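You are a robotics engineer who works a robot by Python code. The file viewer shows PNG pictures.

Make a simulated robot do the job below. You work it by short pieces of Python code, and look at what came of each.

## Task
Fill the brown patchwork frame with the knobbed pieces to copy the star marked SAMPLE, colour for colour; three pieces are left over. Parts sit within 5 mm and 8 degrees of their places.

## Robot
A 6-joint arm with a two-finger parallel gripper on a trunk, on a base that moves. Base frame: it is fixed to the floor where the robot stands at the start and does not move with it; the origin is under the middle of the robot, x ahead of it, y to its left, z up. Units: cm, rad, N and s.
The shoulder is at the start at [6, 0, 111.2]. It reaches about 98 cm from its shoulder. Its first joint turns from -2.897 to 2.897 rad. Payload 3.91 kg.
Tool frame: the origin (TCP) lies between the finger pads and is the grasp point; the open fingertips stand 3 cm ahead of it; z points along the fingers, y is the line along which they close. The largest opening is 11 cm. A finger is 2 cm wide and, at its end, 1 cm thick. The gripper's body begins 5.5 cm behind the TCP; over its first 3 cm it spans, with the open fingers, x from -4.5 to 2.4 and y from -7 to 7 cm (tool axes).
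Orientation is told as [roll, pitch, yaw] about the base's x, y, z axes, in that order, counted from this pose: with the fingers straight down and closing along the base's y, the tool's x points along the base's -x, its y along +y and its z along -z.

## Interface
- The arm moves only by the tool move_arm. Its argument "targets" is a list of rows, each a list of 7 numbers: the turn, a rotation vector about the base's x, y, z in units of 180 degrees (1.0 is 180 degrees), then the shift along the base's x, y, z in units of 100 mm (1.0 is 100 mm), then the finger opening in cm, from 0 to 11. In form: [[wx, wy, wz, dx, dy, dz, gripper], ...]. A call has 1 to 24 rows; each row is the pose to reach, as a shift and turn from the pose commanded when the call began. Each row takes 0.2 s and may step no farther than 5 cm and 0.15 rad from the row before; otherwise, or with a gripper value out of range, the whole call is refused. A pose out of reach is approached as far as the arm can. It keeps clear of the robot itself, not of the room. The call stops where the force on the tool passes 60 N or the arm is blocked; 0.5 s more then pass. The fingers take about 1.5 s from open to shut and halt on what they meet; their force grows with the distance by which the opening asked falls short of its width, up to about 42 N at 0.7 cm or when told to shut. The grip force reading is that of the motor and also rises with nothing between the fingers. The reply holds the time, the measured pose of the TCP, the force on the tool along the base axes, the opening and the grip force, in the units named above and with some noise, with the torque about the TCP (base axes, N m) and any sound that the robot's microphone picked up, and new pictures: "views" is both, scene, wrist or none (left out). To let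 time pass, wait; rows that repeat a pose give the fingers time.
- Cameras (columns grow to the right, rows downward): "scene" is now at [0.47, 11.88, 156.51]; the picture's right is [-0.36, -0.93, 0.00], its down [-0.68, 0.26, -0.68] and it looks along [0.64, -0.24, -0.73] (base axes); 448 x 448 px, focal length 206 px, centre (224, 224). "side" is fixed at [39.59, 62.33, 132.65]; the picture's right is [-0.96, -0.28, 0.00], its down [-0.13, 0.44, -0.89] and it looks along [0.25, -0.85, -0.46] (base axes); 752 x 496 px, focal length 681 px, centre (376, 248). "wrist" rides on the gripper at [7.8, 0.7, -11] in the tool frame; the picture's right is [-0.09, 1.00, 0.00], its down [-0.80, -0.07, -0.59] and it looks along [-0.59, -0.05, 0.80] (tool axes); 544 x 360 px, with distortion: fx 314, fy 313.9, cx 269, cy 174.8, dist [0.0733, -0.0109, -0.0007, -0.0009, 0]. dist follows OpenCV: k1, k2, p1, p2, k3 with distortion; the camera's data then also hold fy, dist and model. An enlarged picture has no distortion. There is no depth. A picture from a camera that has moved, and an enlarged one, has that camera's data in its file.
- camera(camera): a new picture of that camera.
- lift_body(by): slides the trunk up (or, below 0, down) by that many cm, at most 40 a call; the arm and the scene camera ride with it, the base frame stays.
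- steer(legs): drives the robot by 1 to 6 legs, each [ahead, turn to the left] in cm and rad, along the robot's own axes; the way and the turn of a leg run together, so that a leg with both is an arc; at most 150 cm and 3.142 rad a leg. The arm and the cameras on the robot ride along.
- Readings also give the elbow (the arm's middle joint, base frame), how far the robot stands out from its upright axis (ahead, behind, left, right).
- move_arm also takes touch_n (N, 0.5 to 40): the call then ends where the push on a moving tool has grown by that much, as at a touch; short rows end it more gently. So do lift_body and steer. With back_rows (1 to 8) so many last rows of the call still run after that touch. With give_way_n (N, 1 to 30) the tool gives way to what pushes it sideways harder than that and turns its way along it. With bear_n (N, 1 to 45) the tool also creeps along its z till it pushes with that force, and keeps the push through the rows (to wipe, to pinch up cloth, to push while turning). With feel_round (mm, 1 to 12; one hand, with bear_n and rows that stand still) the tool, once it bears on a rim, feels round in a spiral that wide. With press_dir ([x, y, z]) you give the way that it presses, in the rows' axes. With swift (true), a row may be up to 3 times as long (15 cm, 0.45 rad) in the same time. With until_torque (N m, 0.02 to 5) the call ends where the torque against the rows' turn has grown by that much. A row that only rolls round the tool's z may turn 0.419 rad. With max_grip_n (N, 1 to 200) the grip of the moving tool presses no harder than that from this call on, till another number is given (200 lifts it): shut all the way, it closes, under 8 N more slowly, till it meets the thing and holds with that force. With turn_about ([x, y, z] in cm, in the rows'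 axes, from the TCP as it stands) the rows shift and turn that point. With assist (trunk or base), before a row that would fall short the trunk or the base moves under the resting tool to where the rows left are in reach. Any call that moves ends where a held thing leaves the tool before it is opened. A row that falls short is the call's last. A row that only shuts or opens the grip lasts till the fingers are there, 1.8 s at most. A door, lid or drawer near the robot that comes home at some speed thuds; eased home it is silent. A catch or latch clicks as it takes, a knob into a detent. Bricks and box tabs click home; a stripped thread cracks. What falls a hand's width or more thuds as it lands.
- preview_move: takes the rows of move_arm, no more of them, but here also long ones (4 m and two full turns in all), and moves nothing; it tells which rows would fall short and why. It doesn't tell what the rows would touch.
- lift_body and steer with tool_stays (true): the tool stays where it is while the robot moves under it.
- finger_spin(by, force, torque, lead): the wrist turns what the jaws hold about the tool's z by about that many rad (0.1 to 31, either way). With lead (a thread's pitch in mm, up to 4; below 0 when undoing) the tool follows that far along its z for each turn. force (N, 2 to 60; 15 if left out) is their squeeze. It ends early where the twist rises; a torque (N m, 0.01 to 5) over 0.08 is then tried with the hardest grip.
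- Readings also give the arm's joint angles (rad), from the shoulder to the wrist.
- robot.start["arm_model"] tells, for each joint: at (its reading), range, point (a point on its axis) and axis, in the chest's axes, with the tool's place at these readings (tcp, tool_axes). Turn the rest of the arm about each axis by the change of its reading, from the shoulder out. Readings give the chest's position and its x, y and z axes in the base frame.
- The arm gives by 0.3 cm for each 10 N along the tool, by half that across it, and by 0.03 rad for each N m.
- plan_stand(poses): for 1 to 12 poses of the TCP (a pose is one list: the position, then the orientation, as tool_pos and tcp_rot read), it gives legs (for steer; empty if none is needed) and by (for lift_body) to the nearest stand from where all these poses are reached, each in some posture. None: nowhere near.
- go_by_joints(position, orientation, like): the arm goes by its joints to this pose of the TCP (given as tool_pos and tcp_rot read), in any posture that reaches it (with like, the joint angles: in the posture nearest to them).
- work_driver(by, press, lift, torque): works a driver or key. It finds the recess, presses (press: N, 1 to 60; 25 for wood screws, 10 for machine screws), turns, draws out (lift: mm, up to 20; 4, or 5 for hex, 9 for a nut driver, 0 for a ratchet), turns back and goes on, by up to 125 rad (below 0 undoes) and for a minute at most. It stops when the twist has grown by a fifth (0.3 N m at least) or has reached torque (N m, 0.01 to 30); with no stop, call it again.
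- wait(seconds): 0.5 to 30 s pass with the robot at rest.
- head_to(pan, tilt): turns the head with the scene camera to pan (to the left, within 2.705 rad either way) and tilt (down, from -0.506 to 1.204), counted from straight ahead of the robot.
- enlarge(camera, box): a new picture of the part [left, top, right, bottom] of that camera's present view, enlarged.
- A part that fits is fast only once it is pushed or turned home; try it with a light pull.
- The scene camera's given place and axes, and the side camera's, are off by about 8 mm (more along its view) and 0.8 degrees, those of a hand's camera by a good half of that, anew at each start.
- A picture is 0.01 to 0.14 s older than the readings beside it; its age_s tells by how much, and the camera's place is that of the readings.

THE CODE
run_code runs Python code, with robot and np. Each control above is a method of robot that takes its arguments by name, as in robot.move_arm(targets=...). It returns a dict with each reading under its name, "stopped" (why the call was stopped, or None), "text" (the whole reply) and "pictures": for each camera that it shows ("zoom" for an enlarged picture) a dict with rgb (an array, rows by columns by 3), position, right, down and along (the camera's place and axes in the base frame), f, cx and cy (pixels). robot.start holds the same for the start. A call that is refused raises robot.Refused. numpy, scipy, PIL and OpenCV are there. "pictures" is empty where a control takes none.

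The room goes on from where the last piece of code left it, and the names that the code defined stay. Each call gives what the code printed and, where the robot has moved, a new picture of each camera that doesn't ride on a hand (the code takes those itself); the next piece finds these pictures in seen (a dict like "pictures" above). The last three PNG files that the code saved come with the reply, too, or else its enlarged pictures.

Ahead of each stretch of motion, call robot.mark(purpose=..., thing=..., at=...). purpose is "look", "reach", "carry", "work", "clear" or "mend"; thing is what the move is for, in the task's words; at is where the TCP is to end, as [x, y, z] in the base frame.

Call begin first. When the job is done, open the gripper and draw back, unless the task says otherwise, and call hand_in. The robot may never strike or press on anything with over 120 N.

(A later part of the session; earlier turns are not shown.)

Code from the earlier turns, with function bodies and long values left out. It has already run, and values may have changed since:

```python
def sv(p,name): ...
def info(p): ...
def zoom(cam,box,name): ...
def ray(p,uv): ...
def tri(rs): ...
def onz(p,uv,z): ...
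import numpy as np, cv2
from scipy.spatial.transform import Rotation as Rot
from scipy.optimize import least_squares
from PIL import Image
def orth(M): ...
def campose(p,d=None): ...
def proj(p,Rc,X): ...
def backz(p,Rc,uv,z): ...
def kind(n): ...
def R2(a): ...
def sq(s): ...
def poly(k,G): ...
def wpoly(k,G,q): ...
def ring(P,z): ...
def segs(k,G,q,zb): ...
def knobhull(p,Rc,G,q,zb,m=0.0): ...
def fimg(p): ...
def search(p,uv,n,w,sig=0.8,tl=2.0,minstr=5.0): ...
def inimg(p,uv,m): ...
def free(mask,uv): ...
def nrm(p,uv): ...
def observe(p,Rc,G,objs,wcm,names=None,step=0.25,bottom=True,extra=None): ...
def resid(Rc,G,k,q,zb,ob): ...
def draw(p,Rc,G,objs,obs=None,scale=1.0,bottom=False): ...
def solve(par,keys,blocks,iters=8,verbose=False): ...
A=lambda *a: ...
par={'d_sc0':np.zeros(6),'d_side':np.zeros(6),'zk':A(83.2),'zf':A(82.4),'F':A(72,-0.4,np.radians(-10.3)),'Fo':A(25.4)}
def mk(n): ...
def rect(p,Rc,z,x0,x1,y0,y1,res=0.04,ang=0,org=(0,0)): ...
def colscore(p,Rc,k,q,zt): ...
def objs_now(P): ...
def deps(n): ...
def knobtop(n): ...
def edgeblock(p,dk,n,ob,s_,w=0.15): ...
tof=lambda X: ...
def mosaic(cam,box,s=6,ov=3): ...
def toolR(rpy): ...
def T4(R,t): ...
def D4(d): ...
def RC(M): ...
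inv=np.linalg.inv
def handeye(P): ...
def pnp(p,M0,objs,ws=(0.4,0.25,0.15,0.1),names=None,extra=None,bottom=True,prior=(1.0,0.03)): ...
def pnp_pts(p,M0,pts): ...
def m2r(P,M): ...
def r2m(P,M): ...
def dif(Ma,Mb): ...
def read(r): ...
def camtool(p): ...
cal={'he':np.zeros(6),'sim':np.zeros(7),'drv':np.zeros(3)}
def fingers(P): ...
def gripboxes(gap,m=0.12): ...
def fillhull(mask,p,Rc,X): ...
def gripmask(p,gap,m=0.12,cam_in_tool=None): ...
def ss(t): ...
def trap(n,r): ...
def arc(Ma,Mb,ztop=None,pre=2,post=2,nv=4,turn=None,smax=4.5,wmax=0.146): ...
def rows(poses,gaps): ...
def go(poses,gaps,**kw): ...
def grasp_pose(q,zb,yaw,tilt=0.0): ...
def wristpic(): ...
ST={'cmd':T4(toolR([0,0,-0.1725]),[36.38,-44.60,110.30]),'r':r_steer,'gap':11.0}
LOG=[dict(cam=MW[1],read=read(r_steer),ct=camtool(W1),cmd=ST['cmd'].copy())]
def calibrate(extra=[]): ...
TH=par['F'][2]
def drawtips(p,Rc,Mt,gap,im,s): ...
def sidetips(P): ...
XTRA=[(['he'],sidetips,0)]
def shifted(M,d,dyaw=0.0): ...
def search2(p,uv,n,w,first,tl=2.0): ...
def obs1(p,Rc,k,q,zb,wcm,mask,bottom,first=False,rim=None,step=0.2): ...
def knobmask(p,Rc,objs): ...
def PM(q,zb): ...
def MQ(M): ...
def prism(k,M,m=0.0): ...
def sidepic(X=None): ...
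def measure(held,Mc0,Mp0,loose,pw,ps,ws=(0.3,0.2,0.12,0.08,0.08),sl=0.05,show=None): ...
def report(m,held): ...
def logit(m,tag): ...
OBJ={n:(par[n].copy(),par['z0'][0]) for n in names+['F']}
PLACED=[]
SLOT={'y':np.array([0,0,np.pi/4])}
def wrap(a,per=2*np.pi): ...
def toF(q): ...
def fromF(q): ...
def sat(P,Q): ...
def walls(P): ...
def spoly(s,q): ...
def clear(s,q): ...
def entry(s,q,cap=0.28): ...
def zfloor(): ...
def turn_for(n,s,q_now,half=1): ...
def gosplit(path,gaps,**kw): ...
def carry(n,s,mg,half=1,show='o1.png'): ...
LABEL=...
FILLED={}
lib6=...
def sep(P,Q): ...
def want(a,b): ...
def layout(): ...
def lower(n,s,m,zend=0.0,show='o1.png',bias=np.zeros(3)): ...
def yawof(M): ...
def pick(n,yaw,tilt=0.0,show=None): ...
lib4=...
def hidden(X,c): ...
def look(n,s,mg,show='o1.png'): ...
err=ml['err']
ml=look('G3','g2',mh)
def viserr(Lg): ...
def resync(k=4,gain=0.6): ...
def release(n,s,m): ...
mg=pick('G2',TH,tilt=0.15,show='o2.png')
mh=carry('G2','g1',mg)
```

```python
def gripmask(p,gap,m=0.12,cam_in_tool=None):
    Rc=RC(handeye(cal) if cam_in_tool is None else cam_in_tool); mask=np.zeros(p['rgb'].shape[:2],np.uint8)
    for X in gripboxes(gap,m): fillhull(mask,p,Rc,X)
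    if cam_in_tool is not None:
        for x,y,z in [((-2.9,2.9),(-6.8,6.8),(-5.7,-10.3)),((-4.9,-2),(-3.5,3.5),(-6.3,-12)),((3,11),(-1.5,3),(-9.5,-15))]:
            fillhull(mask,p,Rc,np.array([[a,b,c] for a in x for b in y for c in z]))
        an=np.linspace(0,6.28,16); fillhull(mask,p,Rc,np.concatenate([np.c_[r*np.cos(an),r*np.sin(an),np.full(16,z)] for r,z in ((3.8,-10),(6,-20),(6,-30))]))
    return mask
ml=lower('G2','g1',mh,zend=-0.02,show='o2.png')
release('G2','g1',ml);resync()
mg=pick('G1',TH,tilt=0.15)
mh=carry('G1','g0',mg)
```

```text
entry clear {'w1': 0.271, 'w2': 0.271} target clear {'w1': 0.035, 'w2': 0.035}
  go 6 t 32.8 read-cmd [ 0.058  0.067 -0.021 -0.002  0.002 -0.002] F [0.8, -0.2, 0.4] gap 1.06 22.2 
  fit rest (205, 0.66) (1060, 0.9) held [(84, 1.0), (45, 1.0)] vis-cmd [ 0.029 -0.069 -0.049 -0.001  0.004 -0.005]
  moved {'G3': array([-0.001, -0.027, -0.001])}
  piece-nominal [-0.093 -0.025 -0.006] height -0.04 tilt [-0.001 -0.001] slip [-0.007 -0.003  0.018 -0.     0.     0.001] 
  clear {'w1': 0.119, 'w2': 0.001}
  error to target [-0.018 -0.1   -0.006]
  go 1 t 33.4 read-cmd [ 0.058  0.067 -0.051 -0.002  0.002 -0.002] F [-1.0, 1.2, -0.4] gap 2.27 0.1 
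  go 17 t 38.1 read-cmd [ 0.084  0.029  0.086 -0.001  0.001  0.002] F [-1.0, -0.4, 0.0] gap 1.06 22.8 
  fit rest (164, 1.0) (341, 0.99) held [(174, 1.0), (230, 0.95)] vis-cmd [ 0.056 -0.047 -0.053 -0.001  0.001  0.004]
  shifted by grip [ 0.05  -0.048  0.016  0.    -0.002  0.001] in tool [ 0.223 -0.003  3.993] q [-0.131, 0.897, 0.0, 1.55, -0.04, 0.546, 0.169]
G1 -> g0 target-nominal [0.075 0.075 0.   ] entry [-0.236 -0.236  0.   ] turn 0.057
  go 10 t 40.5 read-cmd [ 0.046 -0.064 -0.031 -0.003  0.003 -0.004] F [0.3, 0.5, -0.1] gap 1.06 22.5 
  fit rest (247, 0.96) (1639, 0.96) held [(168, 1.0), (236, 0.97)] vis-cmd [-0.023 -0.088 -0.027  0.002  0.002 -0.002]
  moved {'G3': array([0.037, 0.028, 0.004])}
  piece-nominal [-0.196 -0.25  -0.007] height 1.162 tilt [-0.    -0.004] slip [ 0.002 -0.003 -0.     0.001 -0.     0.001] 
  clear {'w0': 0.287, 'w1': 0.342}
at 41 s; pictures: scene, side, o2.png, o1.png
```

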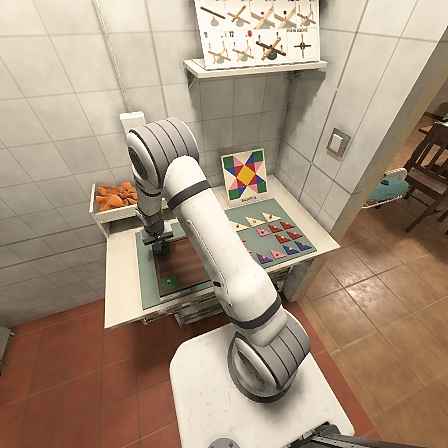

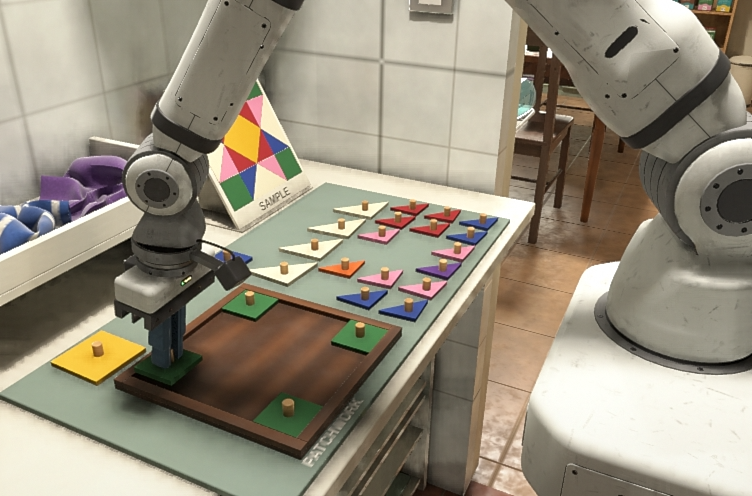

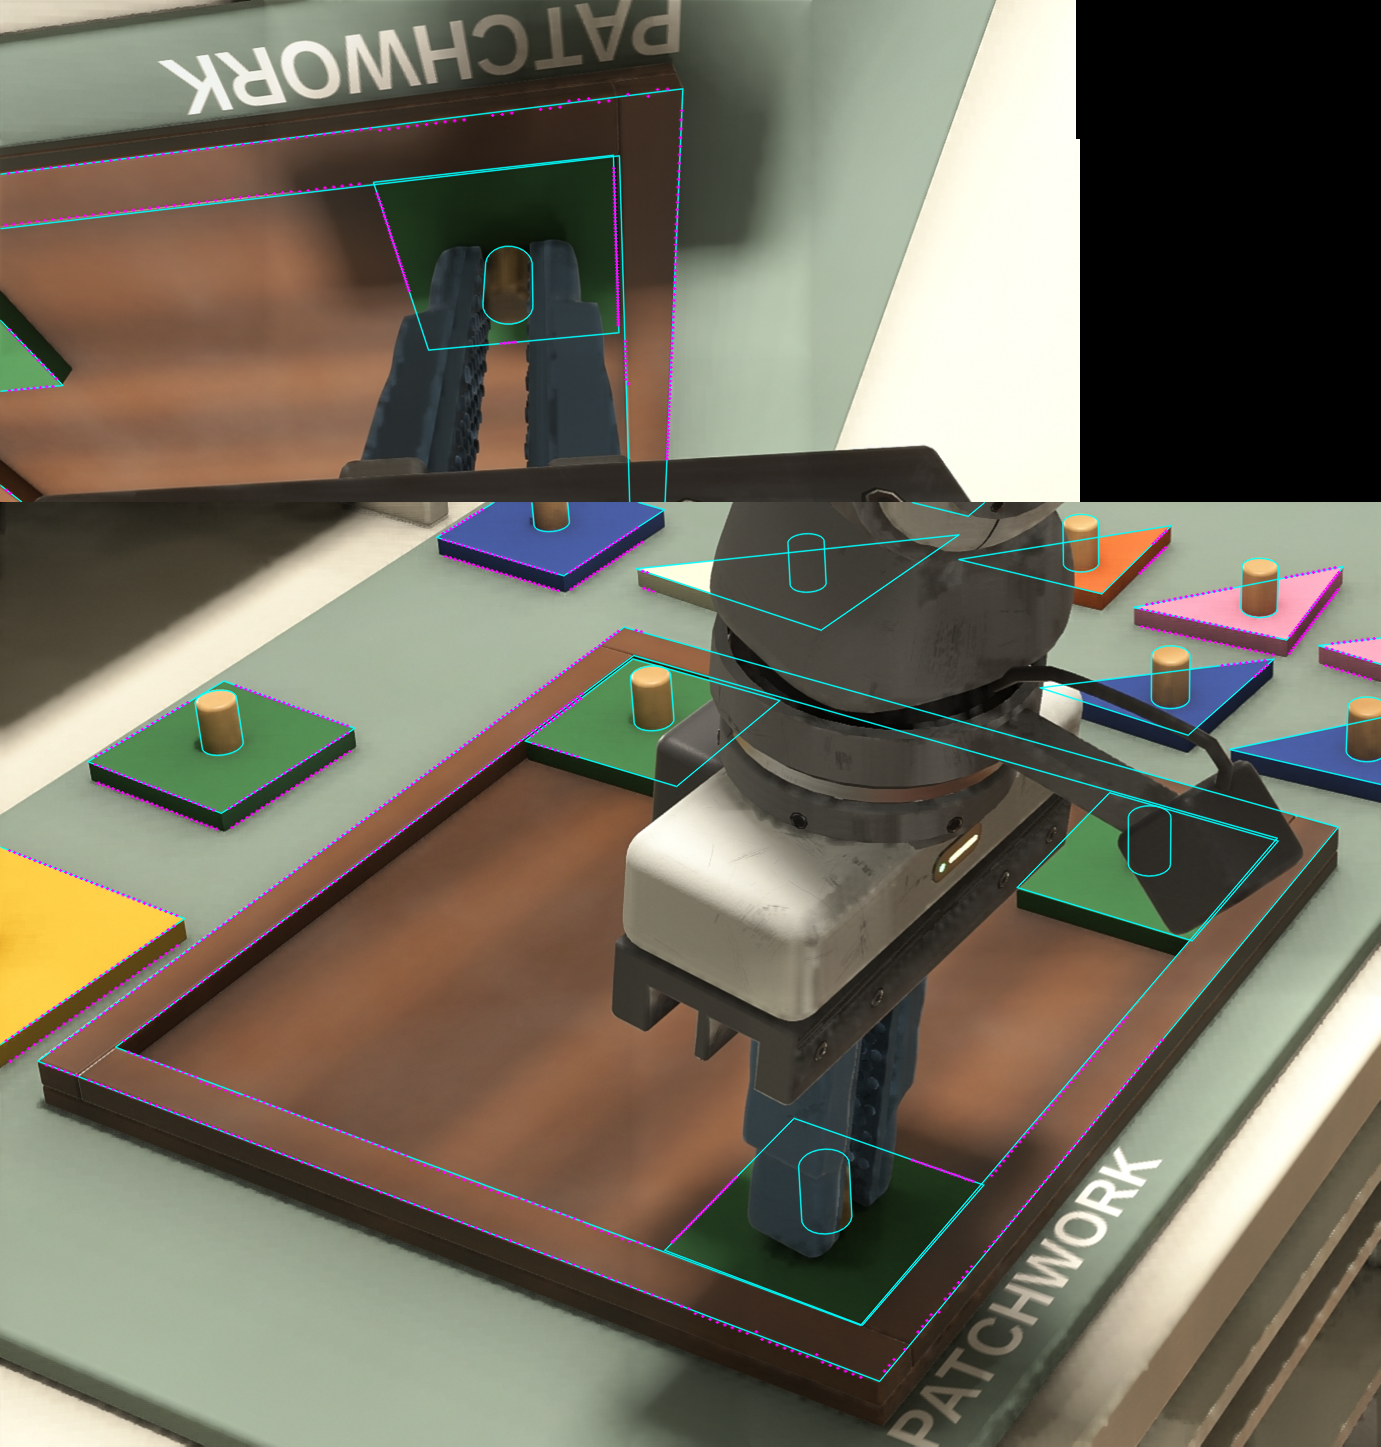

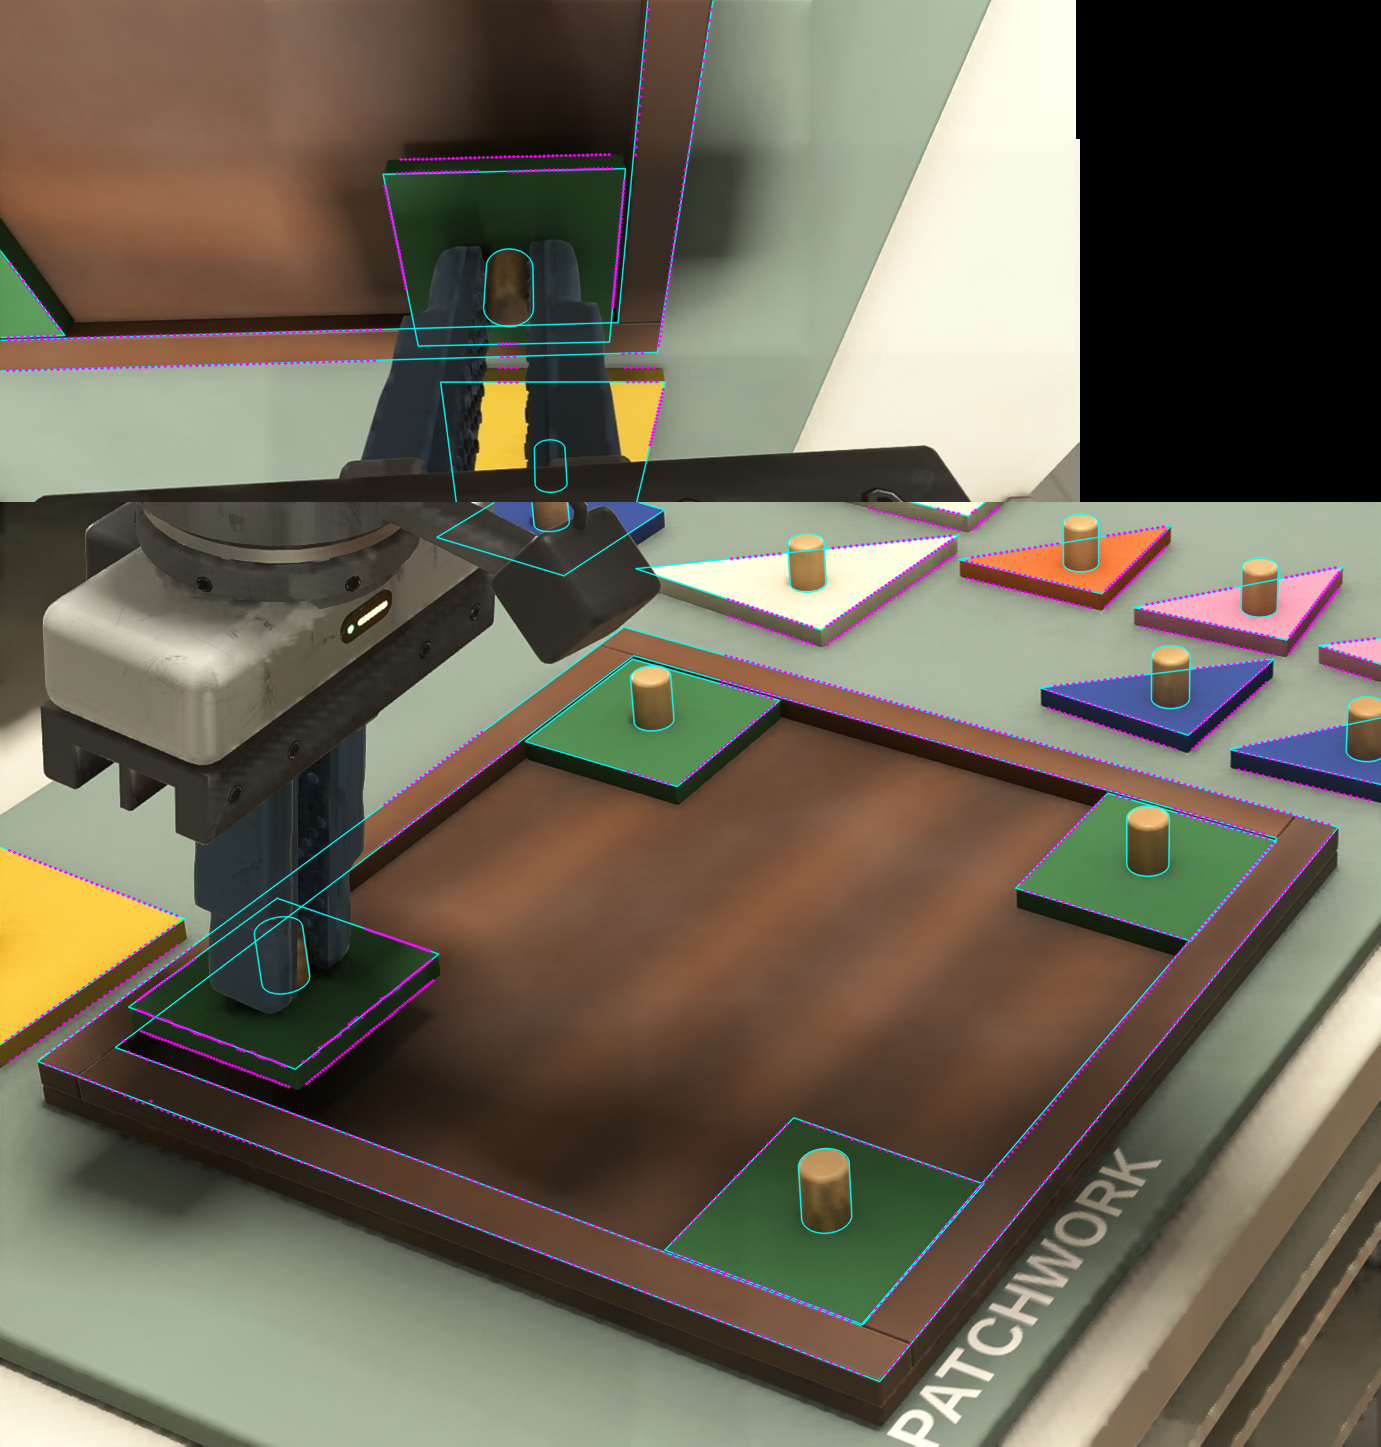

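```python
lib8=r'''
def survey(Mt=None,show=None):
    """the frame and the laid pieces from the side camera, with the hand away"""
    p=sidepic(); Ms0=T4(*campose(p,par['d_side'])); Q={'s':np.zeros(2)}; Q.update({n:v[0].copy() for n,v in OBJ.items()})
    cam=lambda Q:Ms0@D4(np.r_[0,0,0,Q['s'],0]); zr=zfloor()+par['Fh'][0]; loose=['F']+PLACED
    if Mt is not None: p['mask']=p['mask']|gripmask(p,ST['r']['finger_gap'],0.2,inv(Mt)@Ms0)
    for w in (0.15,0.1,0.07,0.06):
        Rc=RC(cam(Q)); cur={n:(Q[n],OBJ[n][1]) for n in OBJ}; mask=p['mask']|knobmask(p,Rc,cur); sig=max(0.012,w/8); OBS={}
        bl=[(['s'],lambda Q:Q['s']/6e-5,0)]+[([n],lambda Q,n=n:(Q[n]-OBJ[n][0])/(0.05*A(1,1,0.06 if n=='F' else 0.3)),0) for n in loose]
        kn=observe(p,Rc,par,cur,w,names=PLACED,bottom=False)
        for n,(q,zb) in cur.items():
            inside=n in PLACED
            o=obs1(p,Rc,kind(n),q,zb,w,mask,not inside and n!='F',first=inside,rim=(Q['F'],zr) if inside else None,step=0.15)
            if o is None: continue
            if n in kn: o=o[:2]+kn[n][2:]
            OBS[n]=o; bl.append((['s',n],lambda Q,o=o,n=n,zb=zb:resid(RC(cam(Q)),par,kind(n),Q[n],zb,o)/sig,0.2))
        solve(Q,['s']+loose,bl,iters=4)
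    fit={n:round(float((np.abs(resid(RC(cam(Q)),par,kind(n),Q[n],OBJ[n][1],OBS[n]))<0.025).mean()),2) for n in loose if n in OBS}
    print('  survey moved',{n:Q[n]-OBJ[n][0] for n in loose if np.abs((Q[n]-OBJ[n][0])*A(1,1,4)).max()>0.025},'poor fit',{n:v for n,v in fit.items() if v<0.8})
    for n in loose: OBJ[n]=(Q[n],OBJ[n][1])
    if show: Image.fromarray(draw(p,RC(cam(Q)),par,{},OBS)).save(show)
    return p
def look(n,s,mg,show='o1.png'):
    Mc0=r2m(cal,ST['cmd']@handeye(cal)); ih=inv(mg['cam'])@mg['piece']
    m=measure(n,Mc0,Mc0@ih,['F']+PLACED,wristpic(),sidepic(),show=show,inhand=ih,sl=0.01); report(m,n); logit(m,'over '+n)
    q=toF(MQ(m['piece'])); d=q-SLOT[s]; d[2]=wrap(d[2],np.pi/2)
    print('  piece-nominal',d,'height',round(m['piece'][2,3]-zfloor(),3),'tilt',m['piece'][:2,2],'slip',dif(inv(m['cam'])@m['piece'],ih),'\n  clear',clear(s,q))
    return m
def carry(n,s,mg,half=1,show='o1.png'):
    Mt=mg['cam']@inv(handeye(cal)); survey(Mt)
    tq=layout()[s]; eq=entry(s,tq); qn=MQ(mg['piece']); d=turn_for(n,s,qn,half); w=fromF(eq)
    Dm=PM(np.r_[w[:2],qn[2]+d],zfloor()+par['Fh'][0]+0.45)@inv(PM(qn,mg['piece'][2,3]))
    Mh=m2r(cal,Dm@Mt); pl=(inv(Mt)@mg['piece'])[:3,3]
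    Rn=Rot.from_rotvec([0,0,d]).as_matrix()@ST['cmd'][:3,:3]; Mh=T4(Rn,Mh[:3,3]+Mh[:3,:3]@pl-Rn@pl)
    path=arc(ST['cmd'],Mh,ztop=ST['cmd'][2,3]+5.0,turn=d)
    robot.mark(purpose='carry',thing=LABEL[n[0]],at=[float(x) for x in Mh[:3,3]-[0,0,par['Fh'][0]+0.45]])
    print(n,'->',s,'target-nominal',tq-SLOT[s],'entry',eq-tq,'turn',round(d,3))
    if len(path)>24:
        up=[shifted(ST['cmd'],A(0,0,5.0*ss(t))) for t in (1/3,2/3,1)]
        path=arc(up[-1],Mh,ztop=up[-1][2,3],turn=d,pre=0,post=1,nv=3,wmax=0.1495)
        gosplit(up+path,0) if len(path)>24 else (go(up,0),go(path,0))
    else: go(path,0)
    return look(n,s,mg,show)
def release(n,s,m):
    h=m['piece'][2,3]-zfloor(); e=m['err']; assert abs(h)<0.16 and np.abs(m['piece'][:2,2]).max()<0.03 and np.abs(e[:2]).max()<0.2,(h,e)
    d=np.zeros(3)
    if np.linalg.norm(e[:2])>0.085: d[:2]=-R2(OBJ['F'][0][2])@e[:2]
    if h>0.06: d[2]=-h
    M=shifted(ST['cmd'],d)
    if d.any(): go([M],0)
    robot.mark(purpose='clear',thing=LABEL[n[0]],at=[float(x) for x in M[:3,3]])
    go([M],2.3)
    OBJ[n]=(MQ(m['piece'])+np.r_[d[:2],0],zfloor()); PLACED.append(n); FILLED[s]=n; resync(6,0.5)
'''
open('lib8.py','w').write(lib8);exec(lib8)
ml=lower('G1','g0',mh,zend=-0.02,show=None)
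release('G1','g0',ml)
mg=pick('C1',TH-0.1,show='o2.png')
mh=carry('C1','c0',mg)
for s,n in FILLED.items(): print(s,clear(s,toF(OBJ[n][0])))
```

```text
entry clear {'w0': 0.271, 'w1': 0.271} target clear {'w0': 0.035, 'w1': 0.034}
  go 6 t 41.9 read-cmd [ 0.063 -0.014 -0.079 -0.001  0.002 -0.002] F [-0.7, 0.0, 0.8] gap 1.06 22.4 
  fit rest (200, 0.98) (1554, 0.96) held [(174, 0.99), (136, 0.95)] vis-cmd [-0.003 -0.093 -0.018  0.003  0.003  0.001]
  piece-nominal [0.092 0.072 0.003] height -0.018 tilt [ 0.    -0.006] slip [-0.006 -0.001  0.005  0.     0.001  0.001] 
  clear {'w0': 0.01, 'w1': 0.03}
  error to target [ 0.017 -0.003  0.003]
  go 1 t 42.5 read-cmd [ 0.073 -0.004 -0.119 -0.001  0.002 -0.002] F [0.0, 0.0, 0.0] gap 2.27 0.1 
  go 16 t 47.1 read-cmd [-0.007 -0.005  0.065 -0.001  0.001  0.001] F [-0.5, 0.3, 0.1] gap 1.05 22.1 
  fit rest (487, 0.94) (1067, 0.99) held [(199, 0.95), (341, 0.89)] vis-cmd [-0.018 -0.015 -0.008 -0.001  0.002  0.001]
  shifted by grip [-0.082  0.001  0.05   0.002 -0.002  0.003] in tool [0.044 0.003 3.918] q [0.161, 0.784, 0.0, 1.805, 0.0, 0.555, -0.051]
  survey moved {} poor fit {}
C1 -> c0 target-nominal [0.045 0.023 0.   ] entry [-0.239  0.016  0.   ] turn 0.863
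  go 13 t 50.2 read-cmd [ 0.128  0.042 -0.09   0.001 -0.     0.   ] F [-0.4, -0.3, -0.1] gap 1.05 22.6 
  fit rest (326, 0.98) (1763, 0.96) held [(204, 0.93), (273, 0.96)] vis-cmd [-0.03   0.028 -0.074 -0.003 -0.005 -0.001]
  piece-nominal [-0.226  0.056  0.001] height 1.116 tilt [ 0.002 -0.011] slip [0.012 0.001 0.006 0.001 0.009 0.004] 
  clear {'g3': 0.183, 'g0': 0.143, 'w0': 0.299}
g3 {'w0': 0.036, 'w3': 0.075}
g2 {'w2': -0.009, 'w3': 0.05}
g1 {'w1': 0.108, 'w2': -0.005}
g0 {'w0': 0.05, 'w1': 0.014}
at 50 s; pictures: scene, side, o2.png, o1.png
```

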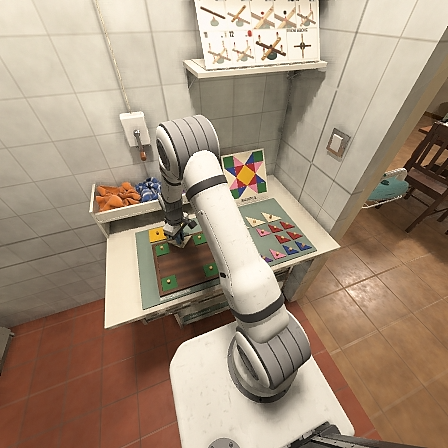

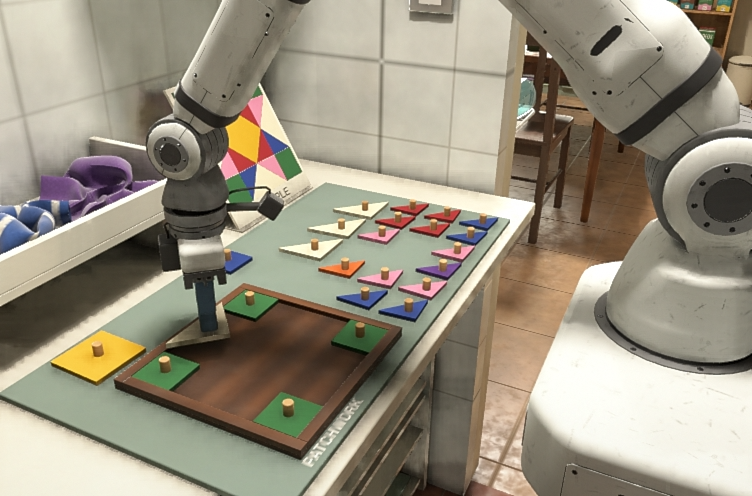

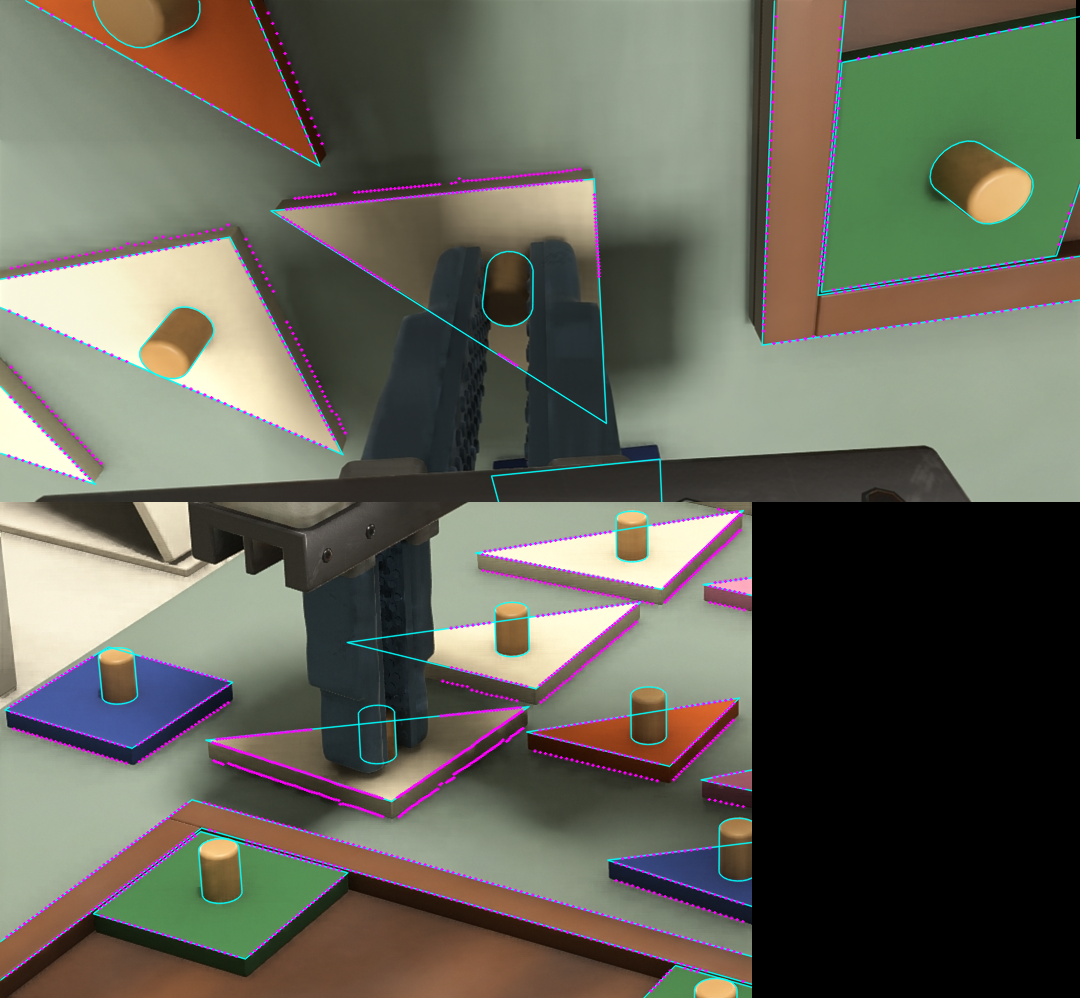

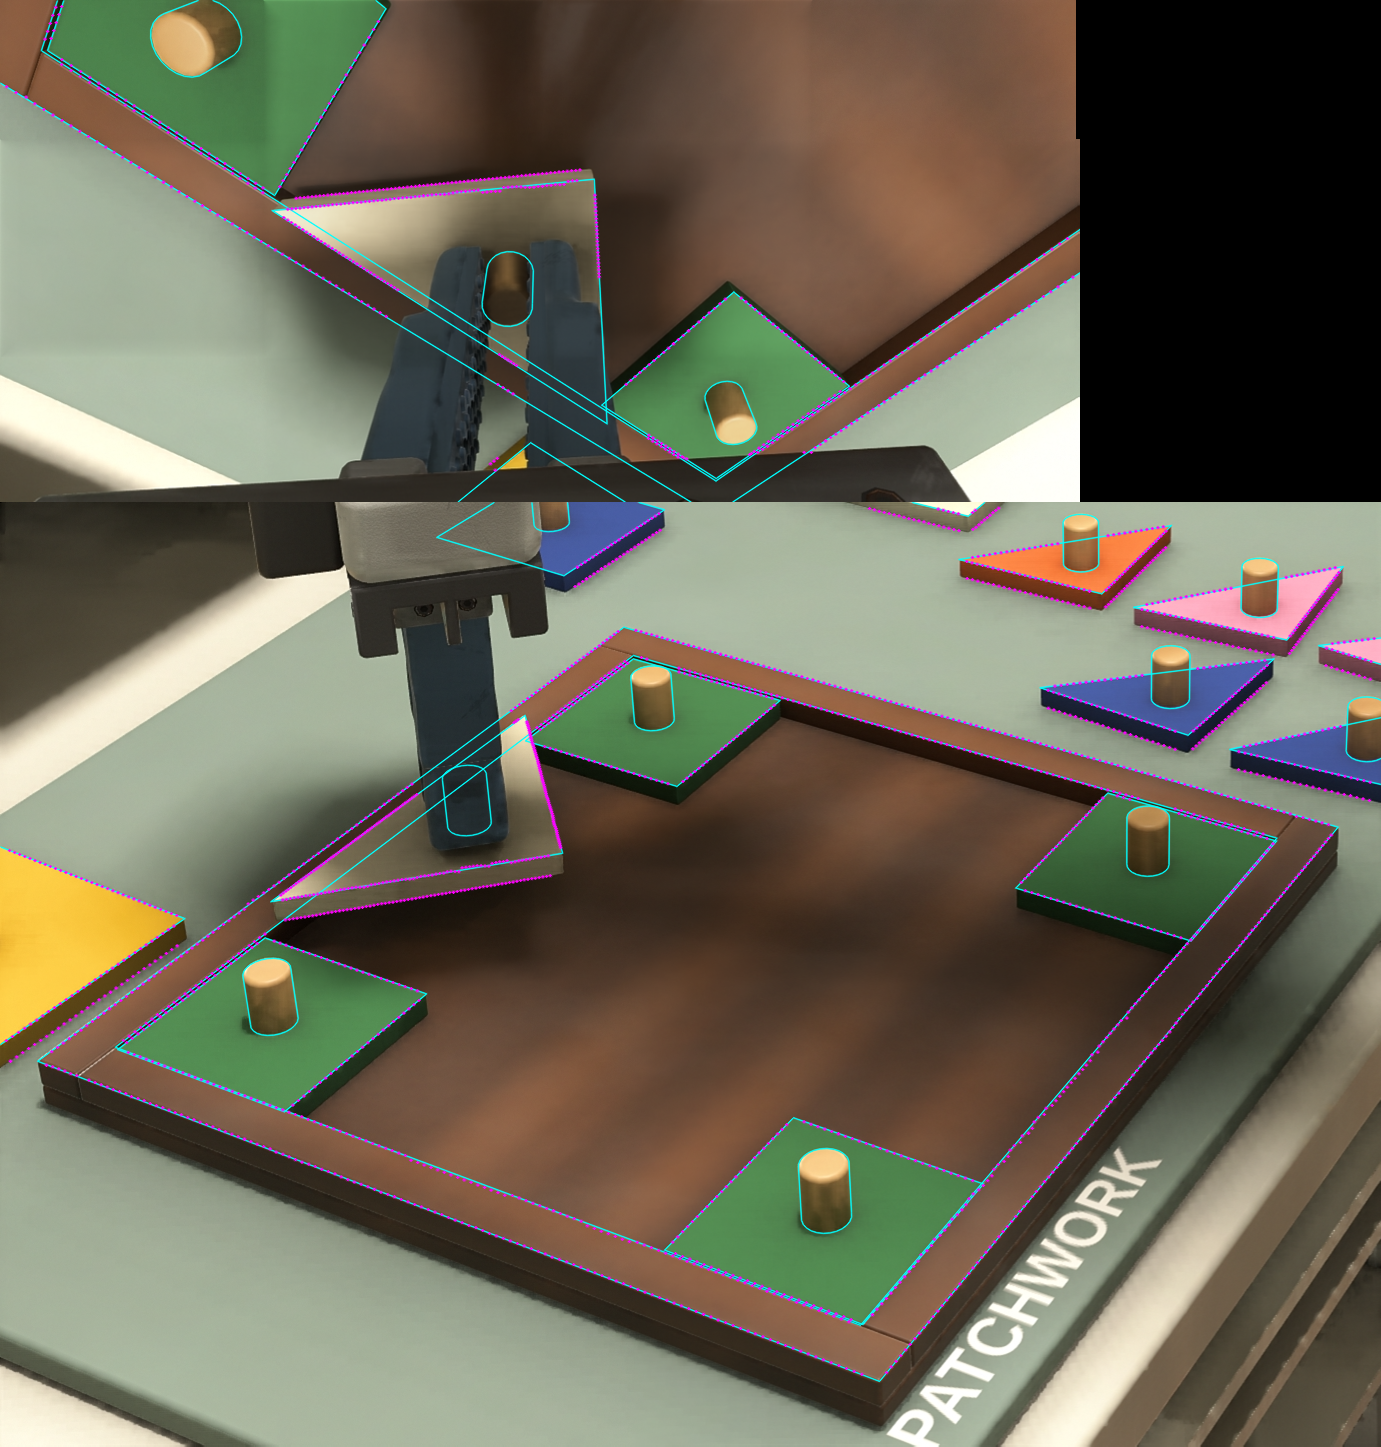

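```python
ml=lower('C1','c0',mh,zend=-0.02,show=None)
release('C1','c0',ml)
mg=pick('C4',TH+1.1,show='o2.png')
mh=carry('C4','c2',mg)
for s,n in FILLED.items(): print(s,clear(s,toF(OBJ[n][0])))
```

```text
entry clear {'g3': 0.162, 'g0': 0.163, 'w0': 0.271} target clear {'g3': 0.146, 'g0': 0.179, 'w0': 0.032}
  go 6 t 51.7 read-cmd [-0.188  0.02   0.006 -0.001  0.006  0.   ] F [-0.2, 0.4, -0.2] gap 1.05 22.0 
  fit rest (273, 0.94) (1749, 0.96) held [(205, 0.98), (268, 0.92)] vis-cmd [-0.126 -0.019  0.092 -0.004 -0.002 -0.001]
  piece-nominal [-0.054 -0.049  0.002] height 0.142 tilt [ 0.007 -0.003] slip [ 0.003 -0.004 -0.001  0.003  0.002 -0.   ] 
  clear {'g3': 0.079, 'g0': 0.246, 'w0': 0.122}
  error to target [-0.099 -0.071  0.002]
  go 1 t 52.2 read-cmd [-0.058  0.128 -0.042  0.001  0.004  0.003] F [-1.3, -1.5, 2.0] gap 1.05 22.2 
  go 1 t 53.0 read-cmd [-0.038  0.138 -0.082  0.001  0.004  0.003] F [1.4, 0.0, 0.4] gap 2.26 0.0 
  go 20 t 58.5 read-cmd [-0.03  -0.06   0.023  0.002 -0.    -0.   ] F [0.5, 0.3, 0.6] gap 1.08 22.0 
  fit rest (308, 1.0) (922, 0.99) held [(144, 0.92), (340, 0.89)] vis-cmd [-0.039  0.093  0.02  -0.001 -0.003 -0.001]
  shifted by grip [-0.07   0.045 -0.003 -0.001 -0.001  0.003] in tool [0.044 0.005 3.999] q [0.588, 0.948, 0.0, 1.431, 0.007, 0.764, -1.681]
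  survey moved {'C1': array([-0.005,  0.041, -0.001])} poor fit {}
C4 -> c2 target-nominal [-0.046 -0.032  0.   ] entry [0.239 0.002 0.   ] turn -2.375
  go 24 t 63.8 read-cmd [-0.031  0.092  0.005  0.003  0.001 -0.003] F [-0.4, 0.5, -0.6] gap 1.08 22.4 
  fit rest (168, 0.72) (1399, 0.95) held [(144, 0.75), (367, 0.96)] vis-cmd [ 0.034 -0.028 -0.05   0.007  0.002 -0.002]
  piece-nominal [ 0.222 -0.033 -0.002] height 1.16 tilt [ 0.    -0.008] slip [-0.001  0.028  0.002  0.003  0.     0.   ] 
  clear {'g2': 0.137, 'g1': 0.136, 'w2': 0.29}
g3 {'c0': 0.193, 'w0': 0.039, 'w3': 0.072}
g2 {'w2': -0.012, 'w3': 0.049}
g1 {'w1': 0.108, 'w2': -0.007}
g0 {'c0': 0.135, 'w0': 0.052, 'w1': 0.014}
c0 {'g3': 0.193, 'g0': 0.135, 'w0': 0.045}
at 64 s; pictures: scene, side, o2.png, o1.png
```

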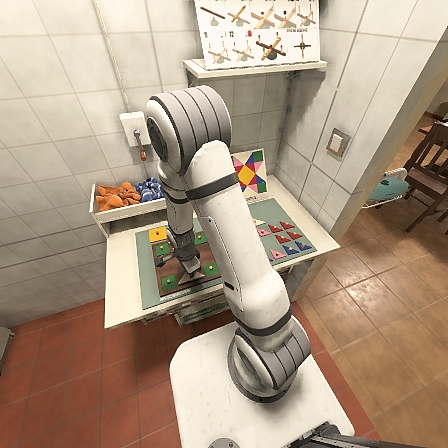

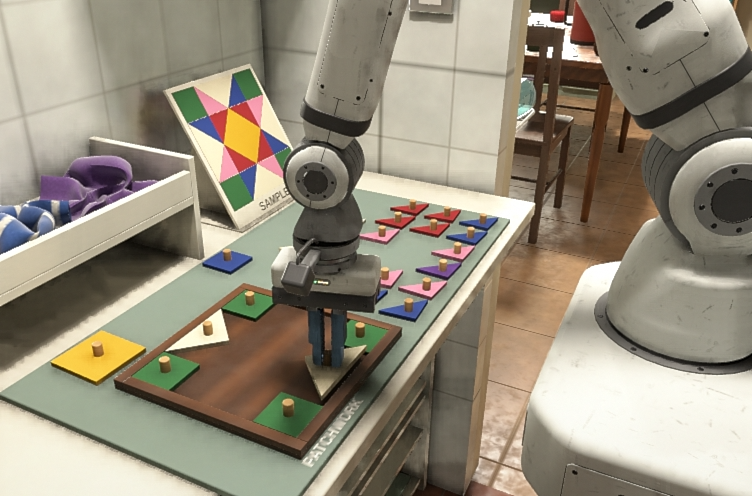

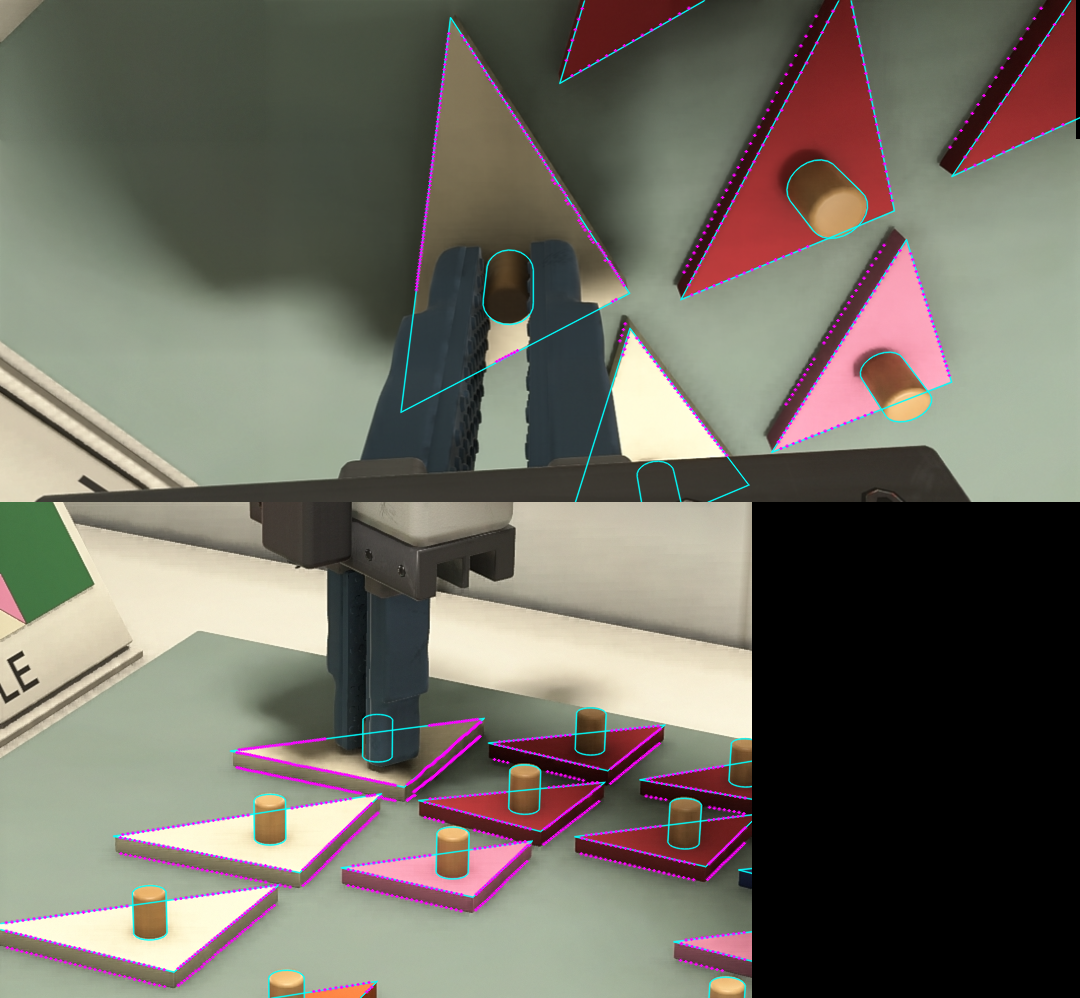

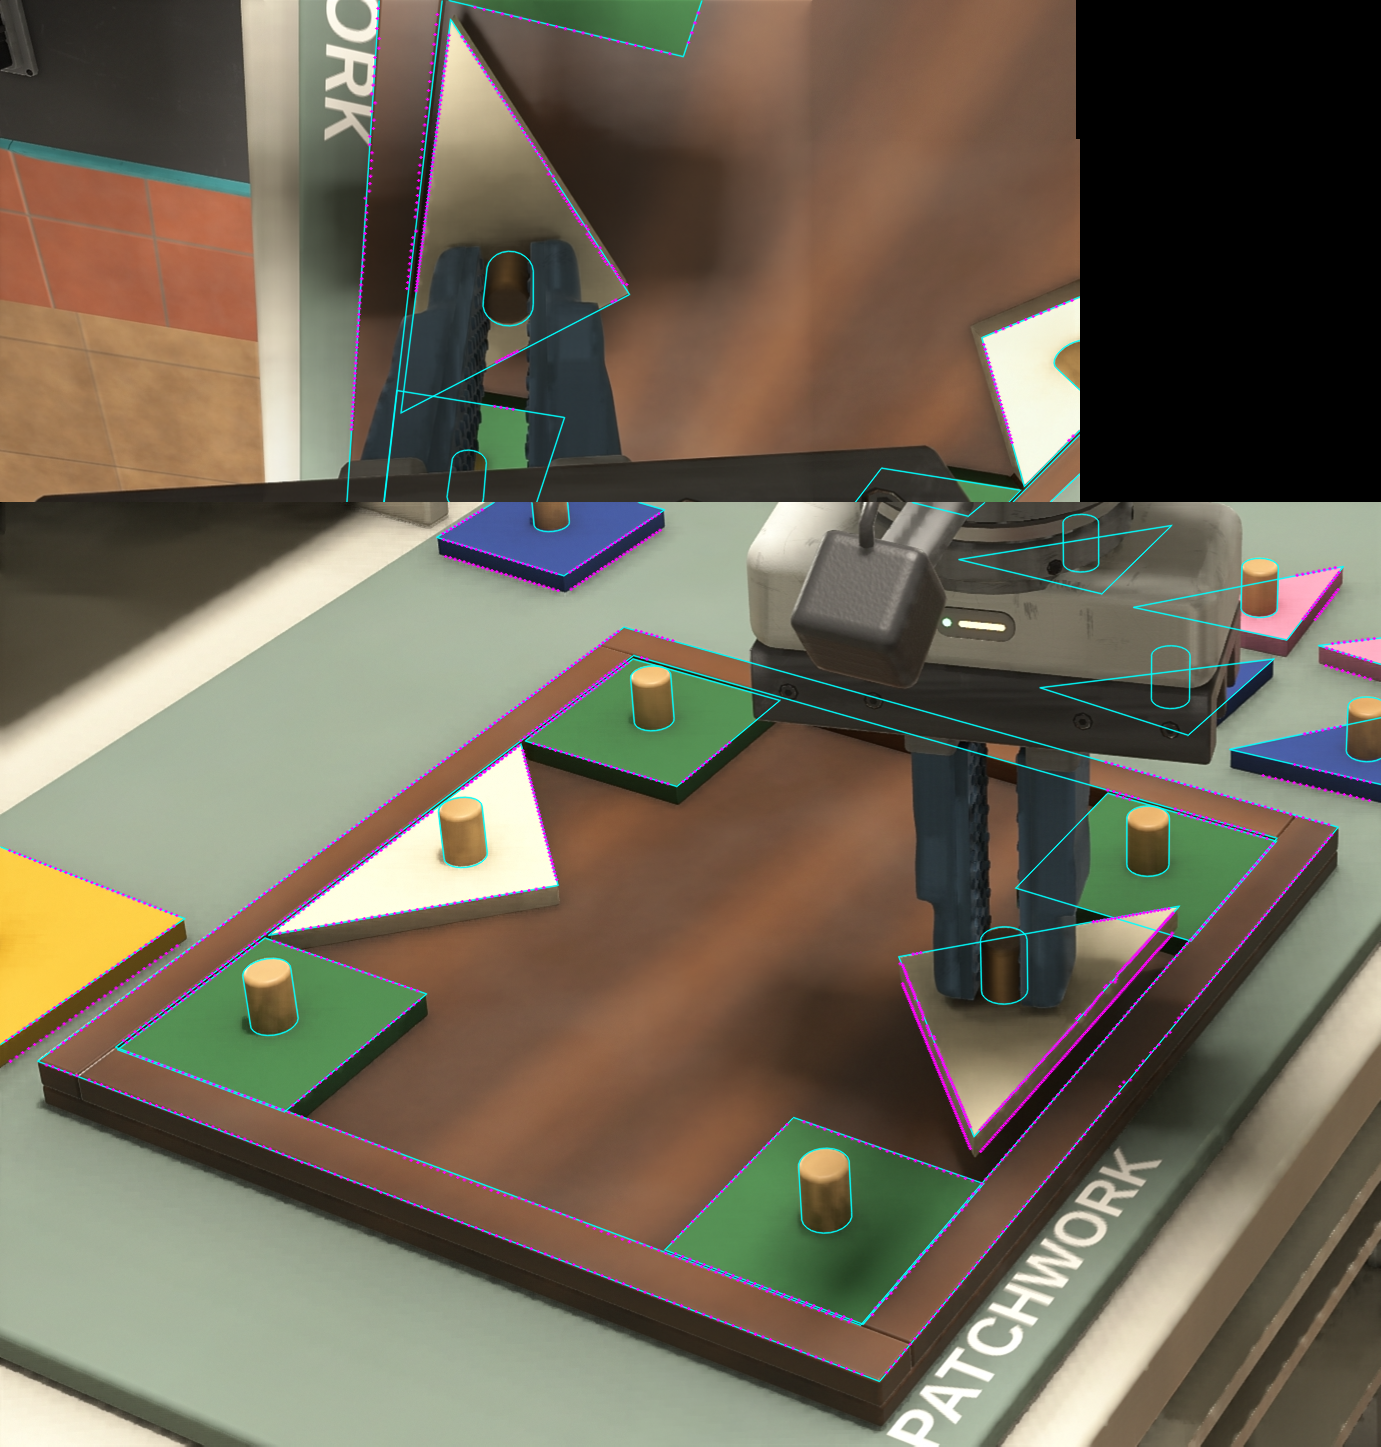

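```python
AM=robot.start['arm_model'];CH=T4(Rot.from_rotvec([0,0,-0.1723]).as_matrix(),[19.15,-1.18,111.1]);JI=[0,1,3,4,5,6]
def fk(q):
    M=np.eye(4)
    for i in JI:
        R=Rot.from_rotvec(np.array(AM['axis'][i])*(q[i]-AM['at'][i])).as_matrix();p=np.array(AM['point'][i]);M=M@T4(R,p-R@p)
    return CH@M@T4(orth(np.array(AM['tool_axes']).T),AM['tcp'])
def ik(M,q0):
    def full(x): q=np.zeros(7);q[JI]=x;return q
    return full(least_squares(lambda x:dif(fk(full(x)),M)*A(1,1,1,30,30,30),np.array(q0)[JI]).x)
prev=None
for Lg in LOG[2:]:
    qc=ik(Lg['cmd'],Lg['q']);qv=ik(m2r(cal,Lg['cam'])@inv(handeye(cal)),qc)
    low=prev is not None and prev['tag']==Lg['tag']
    qp=ik(prev['cmd'] if low else shifted(Lg['cmd'],A(0,0,2)),qc)
    print(Lg['tag'],'L' if low else ' ','vis',np.round((qv-qc)[JI]*1e3,1),'enc',np.round((Lg['q']-qc)[JI]*1e3,1),'last',np.round((qc-qp)[JI]*1e3),'big',np.round((qc-prev['q'])[[0,6]],2) if prev else '')
    prev=Lg
```

```text
grip G4   vis [-2.   0.3 -0.8 -4.3 -0.8  1.5] enc [-1.9  0.4 -2.5 -3.4  1.3  0.7] last [ -0.  32.  -4.   0. -27.  -0.] big 
over G4   vis [ 0.4 -0.4 -2.   3.8  4.5 -0.6] enc [ 3.2  0.2 -3.6  6.4  6.7 -6.5] last [ -0.  39.  -1.   0. -38.  -0.] big [-0.4   0.41]
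over G4 L vis [ 0.1 -2.5  4.1  2.4 -5.3 -4.5] enc [ 0.9 -1.1  2.5  5.3 -4.3 -8. ] last [  2.  29. -13.  -6. -17.   0.] big [-0.    0.01]
grip G3   vis [-0.4  1.8 -0.2  2.6 -2.3 -1.7] enc [-0.1  4.  -3.6  2.   2.2 -3.6] last [ -0.  33.  -4.   0. -29.  -0.] big [ 0.28 -0.29]
over G3   vis [  1.1   0.7  -6.3   9.7  12.  -11.7] enc [-0.   3.7 -8.5  0.8 11.7 -0.9] last [ -0.  57.  -2.   0. -55.  -0.] big [-0.31  0.36]
over G3 L vis [-1.6 -4.   1.6 -6.   0.4  4.6] enc [ -0.4  -1.1   0.  -12.6  -1.   12.6] last [  6.  33.   5.   0. -38.  -5.] big [ 0.01 -0.  ]
grip G2   vis [-0.7  2.8 -4.4 -0.6  3.3  4.8] enc [-0.2  3.3 -7.3  0.4  5.7  3.1] last [  0.  35.  -4.  -0. -31.   0.] big [ 0.05 -0.12]
over G2   vis [ -1.    1.2  -2.8  13.4   4.3 -12.4] enc [-1.4  2.5 -2.8  7.3  2.3 -7.8] last [   0.   55.   -2. -125.  -47.  127.] big [-0.52  1.05]
over G2 L vis [  0.9   0.7  -1.4  20.6   3.9 -17. ] enc [ 0.6  2.  -2.1  5.5  1.1 -2.4] last [  -9.   31.    1. -123.  -25.  138.] big [-0.01  0.15]
grip G1   vis [ 0.2  2.  -3.6  0.3  2.8 -4.4] enc [-0.2  2.7 -4.  -1.2  1.2 -4.2] last [  0.  35.  -4.  -2. -31.   2.] big [ 0.39 -1.03]
over G1   vis [ 1.8  0.  -0.1  6.5  1.3 -5.8] enc [ 0.9  1.3 -2.2  1.4  1.6  0.5] last [  0.  40.  -2.  -9. -38.  10.] big [-0.22  0.24]
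over G1 L vis [  2.4   0.1  -1.   10.5   2.3 -12.5] enc [ 1.5  1.1 -3.4  2.4  2.1 -1.8] last [ -4.  29. -15.  -3. -14.   0.] big [-0. -0.]
grip C1   vis [-0.7  0.5 -0.9 -3.7  1.7  3. ] enc [ 0.8  2.1 -2.2 -2.1  2.6  0.3] last [ -0.  39.  -4.   0. -35.  -0.] big [ 0.52 -0.46]
over C1   vis [-1.8 -0.4  3.9 -4.9 -8.3  6.7] enc [ 1.8  3.5 -0.4  3.1 -1.2 -5.3] last [ -0.  38.  -1.   0. -37.  -0.] big [-0.35 -0.51]
over C1 L vis [-1.6 -4.2  5.7 -8.2 -3.5  9.2] enc [ 0.8 -0.4 -3.1 -0.1  6.4 -4.2] last [ -1.  26. -10. -11. -17.  11.] big [-0.    0.02]
grip C4   vis [-0.3 -3.3  6.8  1.6 -6.2 -0.3] enc [ 2.1 -0.6  3.6  5.4 -1.9 -4.6] last [ -0.  34.  -4.   0. -30.  -0.] big [ 0.78 -1.12]
over C4   vis [  4.7   2.   -1.6  26.3   0.8 -28. ] enc [  1.9   2.3  -1.   11.3  -0.9 -10.6] last [  0.  55.  -2.  -1. -54.   1.] big [-0.87  3.25]
at 64 s; pictures: none, as the robot has not moved
```

```python
lib6=lib6.replace("1-0.005/max","1-0.016/max").replace("zend=0.0,","zend=-0.03,").replace("touch_n=7","touch_n=8");exec(lib6)
for n in ['B2','B1','P3','P4','B4']: print(n,ik(m2r(cal,grasp_pose(*OBJ[n],TH)),[0.2,0.5,0,2.2,0,0.3,-0.2]))
ml=lower('C4','c2',mh,show=None)
release('C4','c2',ml)
mg=pick('C3',TH-1.2)
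mh=carry('C3','c1',mg)
for s,n in FILLED.items(): print(s,clear(s,toF(OBJ[n][0])))
```

```text
B2 [ 0.221  0.545  0.     2.448  0.007  0.148 -0.218]
B1 [ 0.187  0.605  0.     2.259  0.004  0.278 -0.18 ]
P3 [ 0.4    0.561  0.     2.394  0.006  0.187 -0.396]
P4 [ 0.688  0.627  0.     2.198  0.003  0.317 -0.681]
B4 [ 0.886  0.741  0.     1.908  0.002  0.494 -0.877]
  entry clear {'g2': 0.136, 'g1': 0.136, 'w2': 0.27} target clear {'g2': 0.134, 'g1': 0.139, 'w2': 0.031}
  go 6 t 65.1 read-cmd [ 0.112  0.004  0.075  0.003  0.001 -0.005] F [0.9, 0.6, 0.1] gap 1.08 21.5 
  fit rest (111, 0.88) (1304, 0.95) held [(144, 0.97), (213, 1.0)] vis-cmd [ 0.048 -0.045  0.028  0.005  0.003 -0.003]
  piece-nominal [-0.039 -0.045 -0.003] height 0.04 tilt [ 0.005 -0.01 ] slip [-0.003 -0.015 -0.005  0.005 -0.004 -0.   ] 
  clear {'g2': 0.128, 'g1': 0.146, 'w2': 0.022}
  error to target [ 0.006 -0.013 -0.003]
  go 1 t 65.9 read-cmd [ 0.092  0.024  0.035  0.003  0.001 -0.003] F [-0.2, 0.4, 0.4] gap 2.28 0.0 
  go 19 t 71.0 read-cmd [ 0.179  0.052  0.043  0.001 -0.004 -0.002] F [-0.6, -0.4, 0.9] gap 1.06 22.2 
  fit rest (313, 0.97) (754, 0.99) held [(213, 0.95), (344, 0.96)] vis-cmd [ 0.179  0.085  0.098  0.003 -0.003 -0.002]
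  shifted by grip [ 0.181 -0.001 -0.024 -0.002 -0.002 -0.003] in tool [-0.114 -0.033  4.098] q [0.459, 0.867, 0.0, 1.607, 0.003, 0.663, 0.749]
  survey moved {'C4': array([-0.053,  0.087,  0.001])} poor fit {}
C3 -> c1 target-nominal [-0.027  0.045  0.   ] entry [ 0.007 -0.239  0.   ] turn 2.293
  go 23 t 76.0 read-cmd [ 0.038  0.026 -0.035  0.003 -0.003  0.003] F [0.8, -0.7, 0.8] gap 1.06 21.6 
  fit rest (550, 0.95) (1616, 0.97) held [(212, 0.86), (304, 0.89)] vis-cmd [-0.061  0.031 -0.069  0.003 -0.006  0.002]
  piece-nominal [-0.084 -0.231  0.005] height 1.213 tilt [-0.006 -0.007] slip [-0.023  0.008 -0.103  0.     0.004  0.002] 
  clear {'g1': 0.112, 'g0': 0.26, 'w1': 0.283}
g3 {'c0': 0.193, 'w0': 0.035, 'w3': 0.072}
g2 {'c2': 0.202, 'w2': -0.007, 'w3': 0.048}
g1 {'c2': 0.072, 'w1': 0.108, 'w2': -0.004}
g0 {'c0': 0.135, 'w0': 0.048, 'w1': 0.014}
c0 {'g3': 0.193, 'g0': 0.135, 'w0': 0.041}
c2 {'g2': 0.202, 'g1': 0.072, 'w2': -0.034}
at 76 s; pictures: scene, side, o1.png
```

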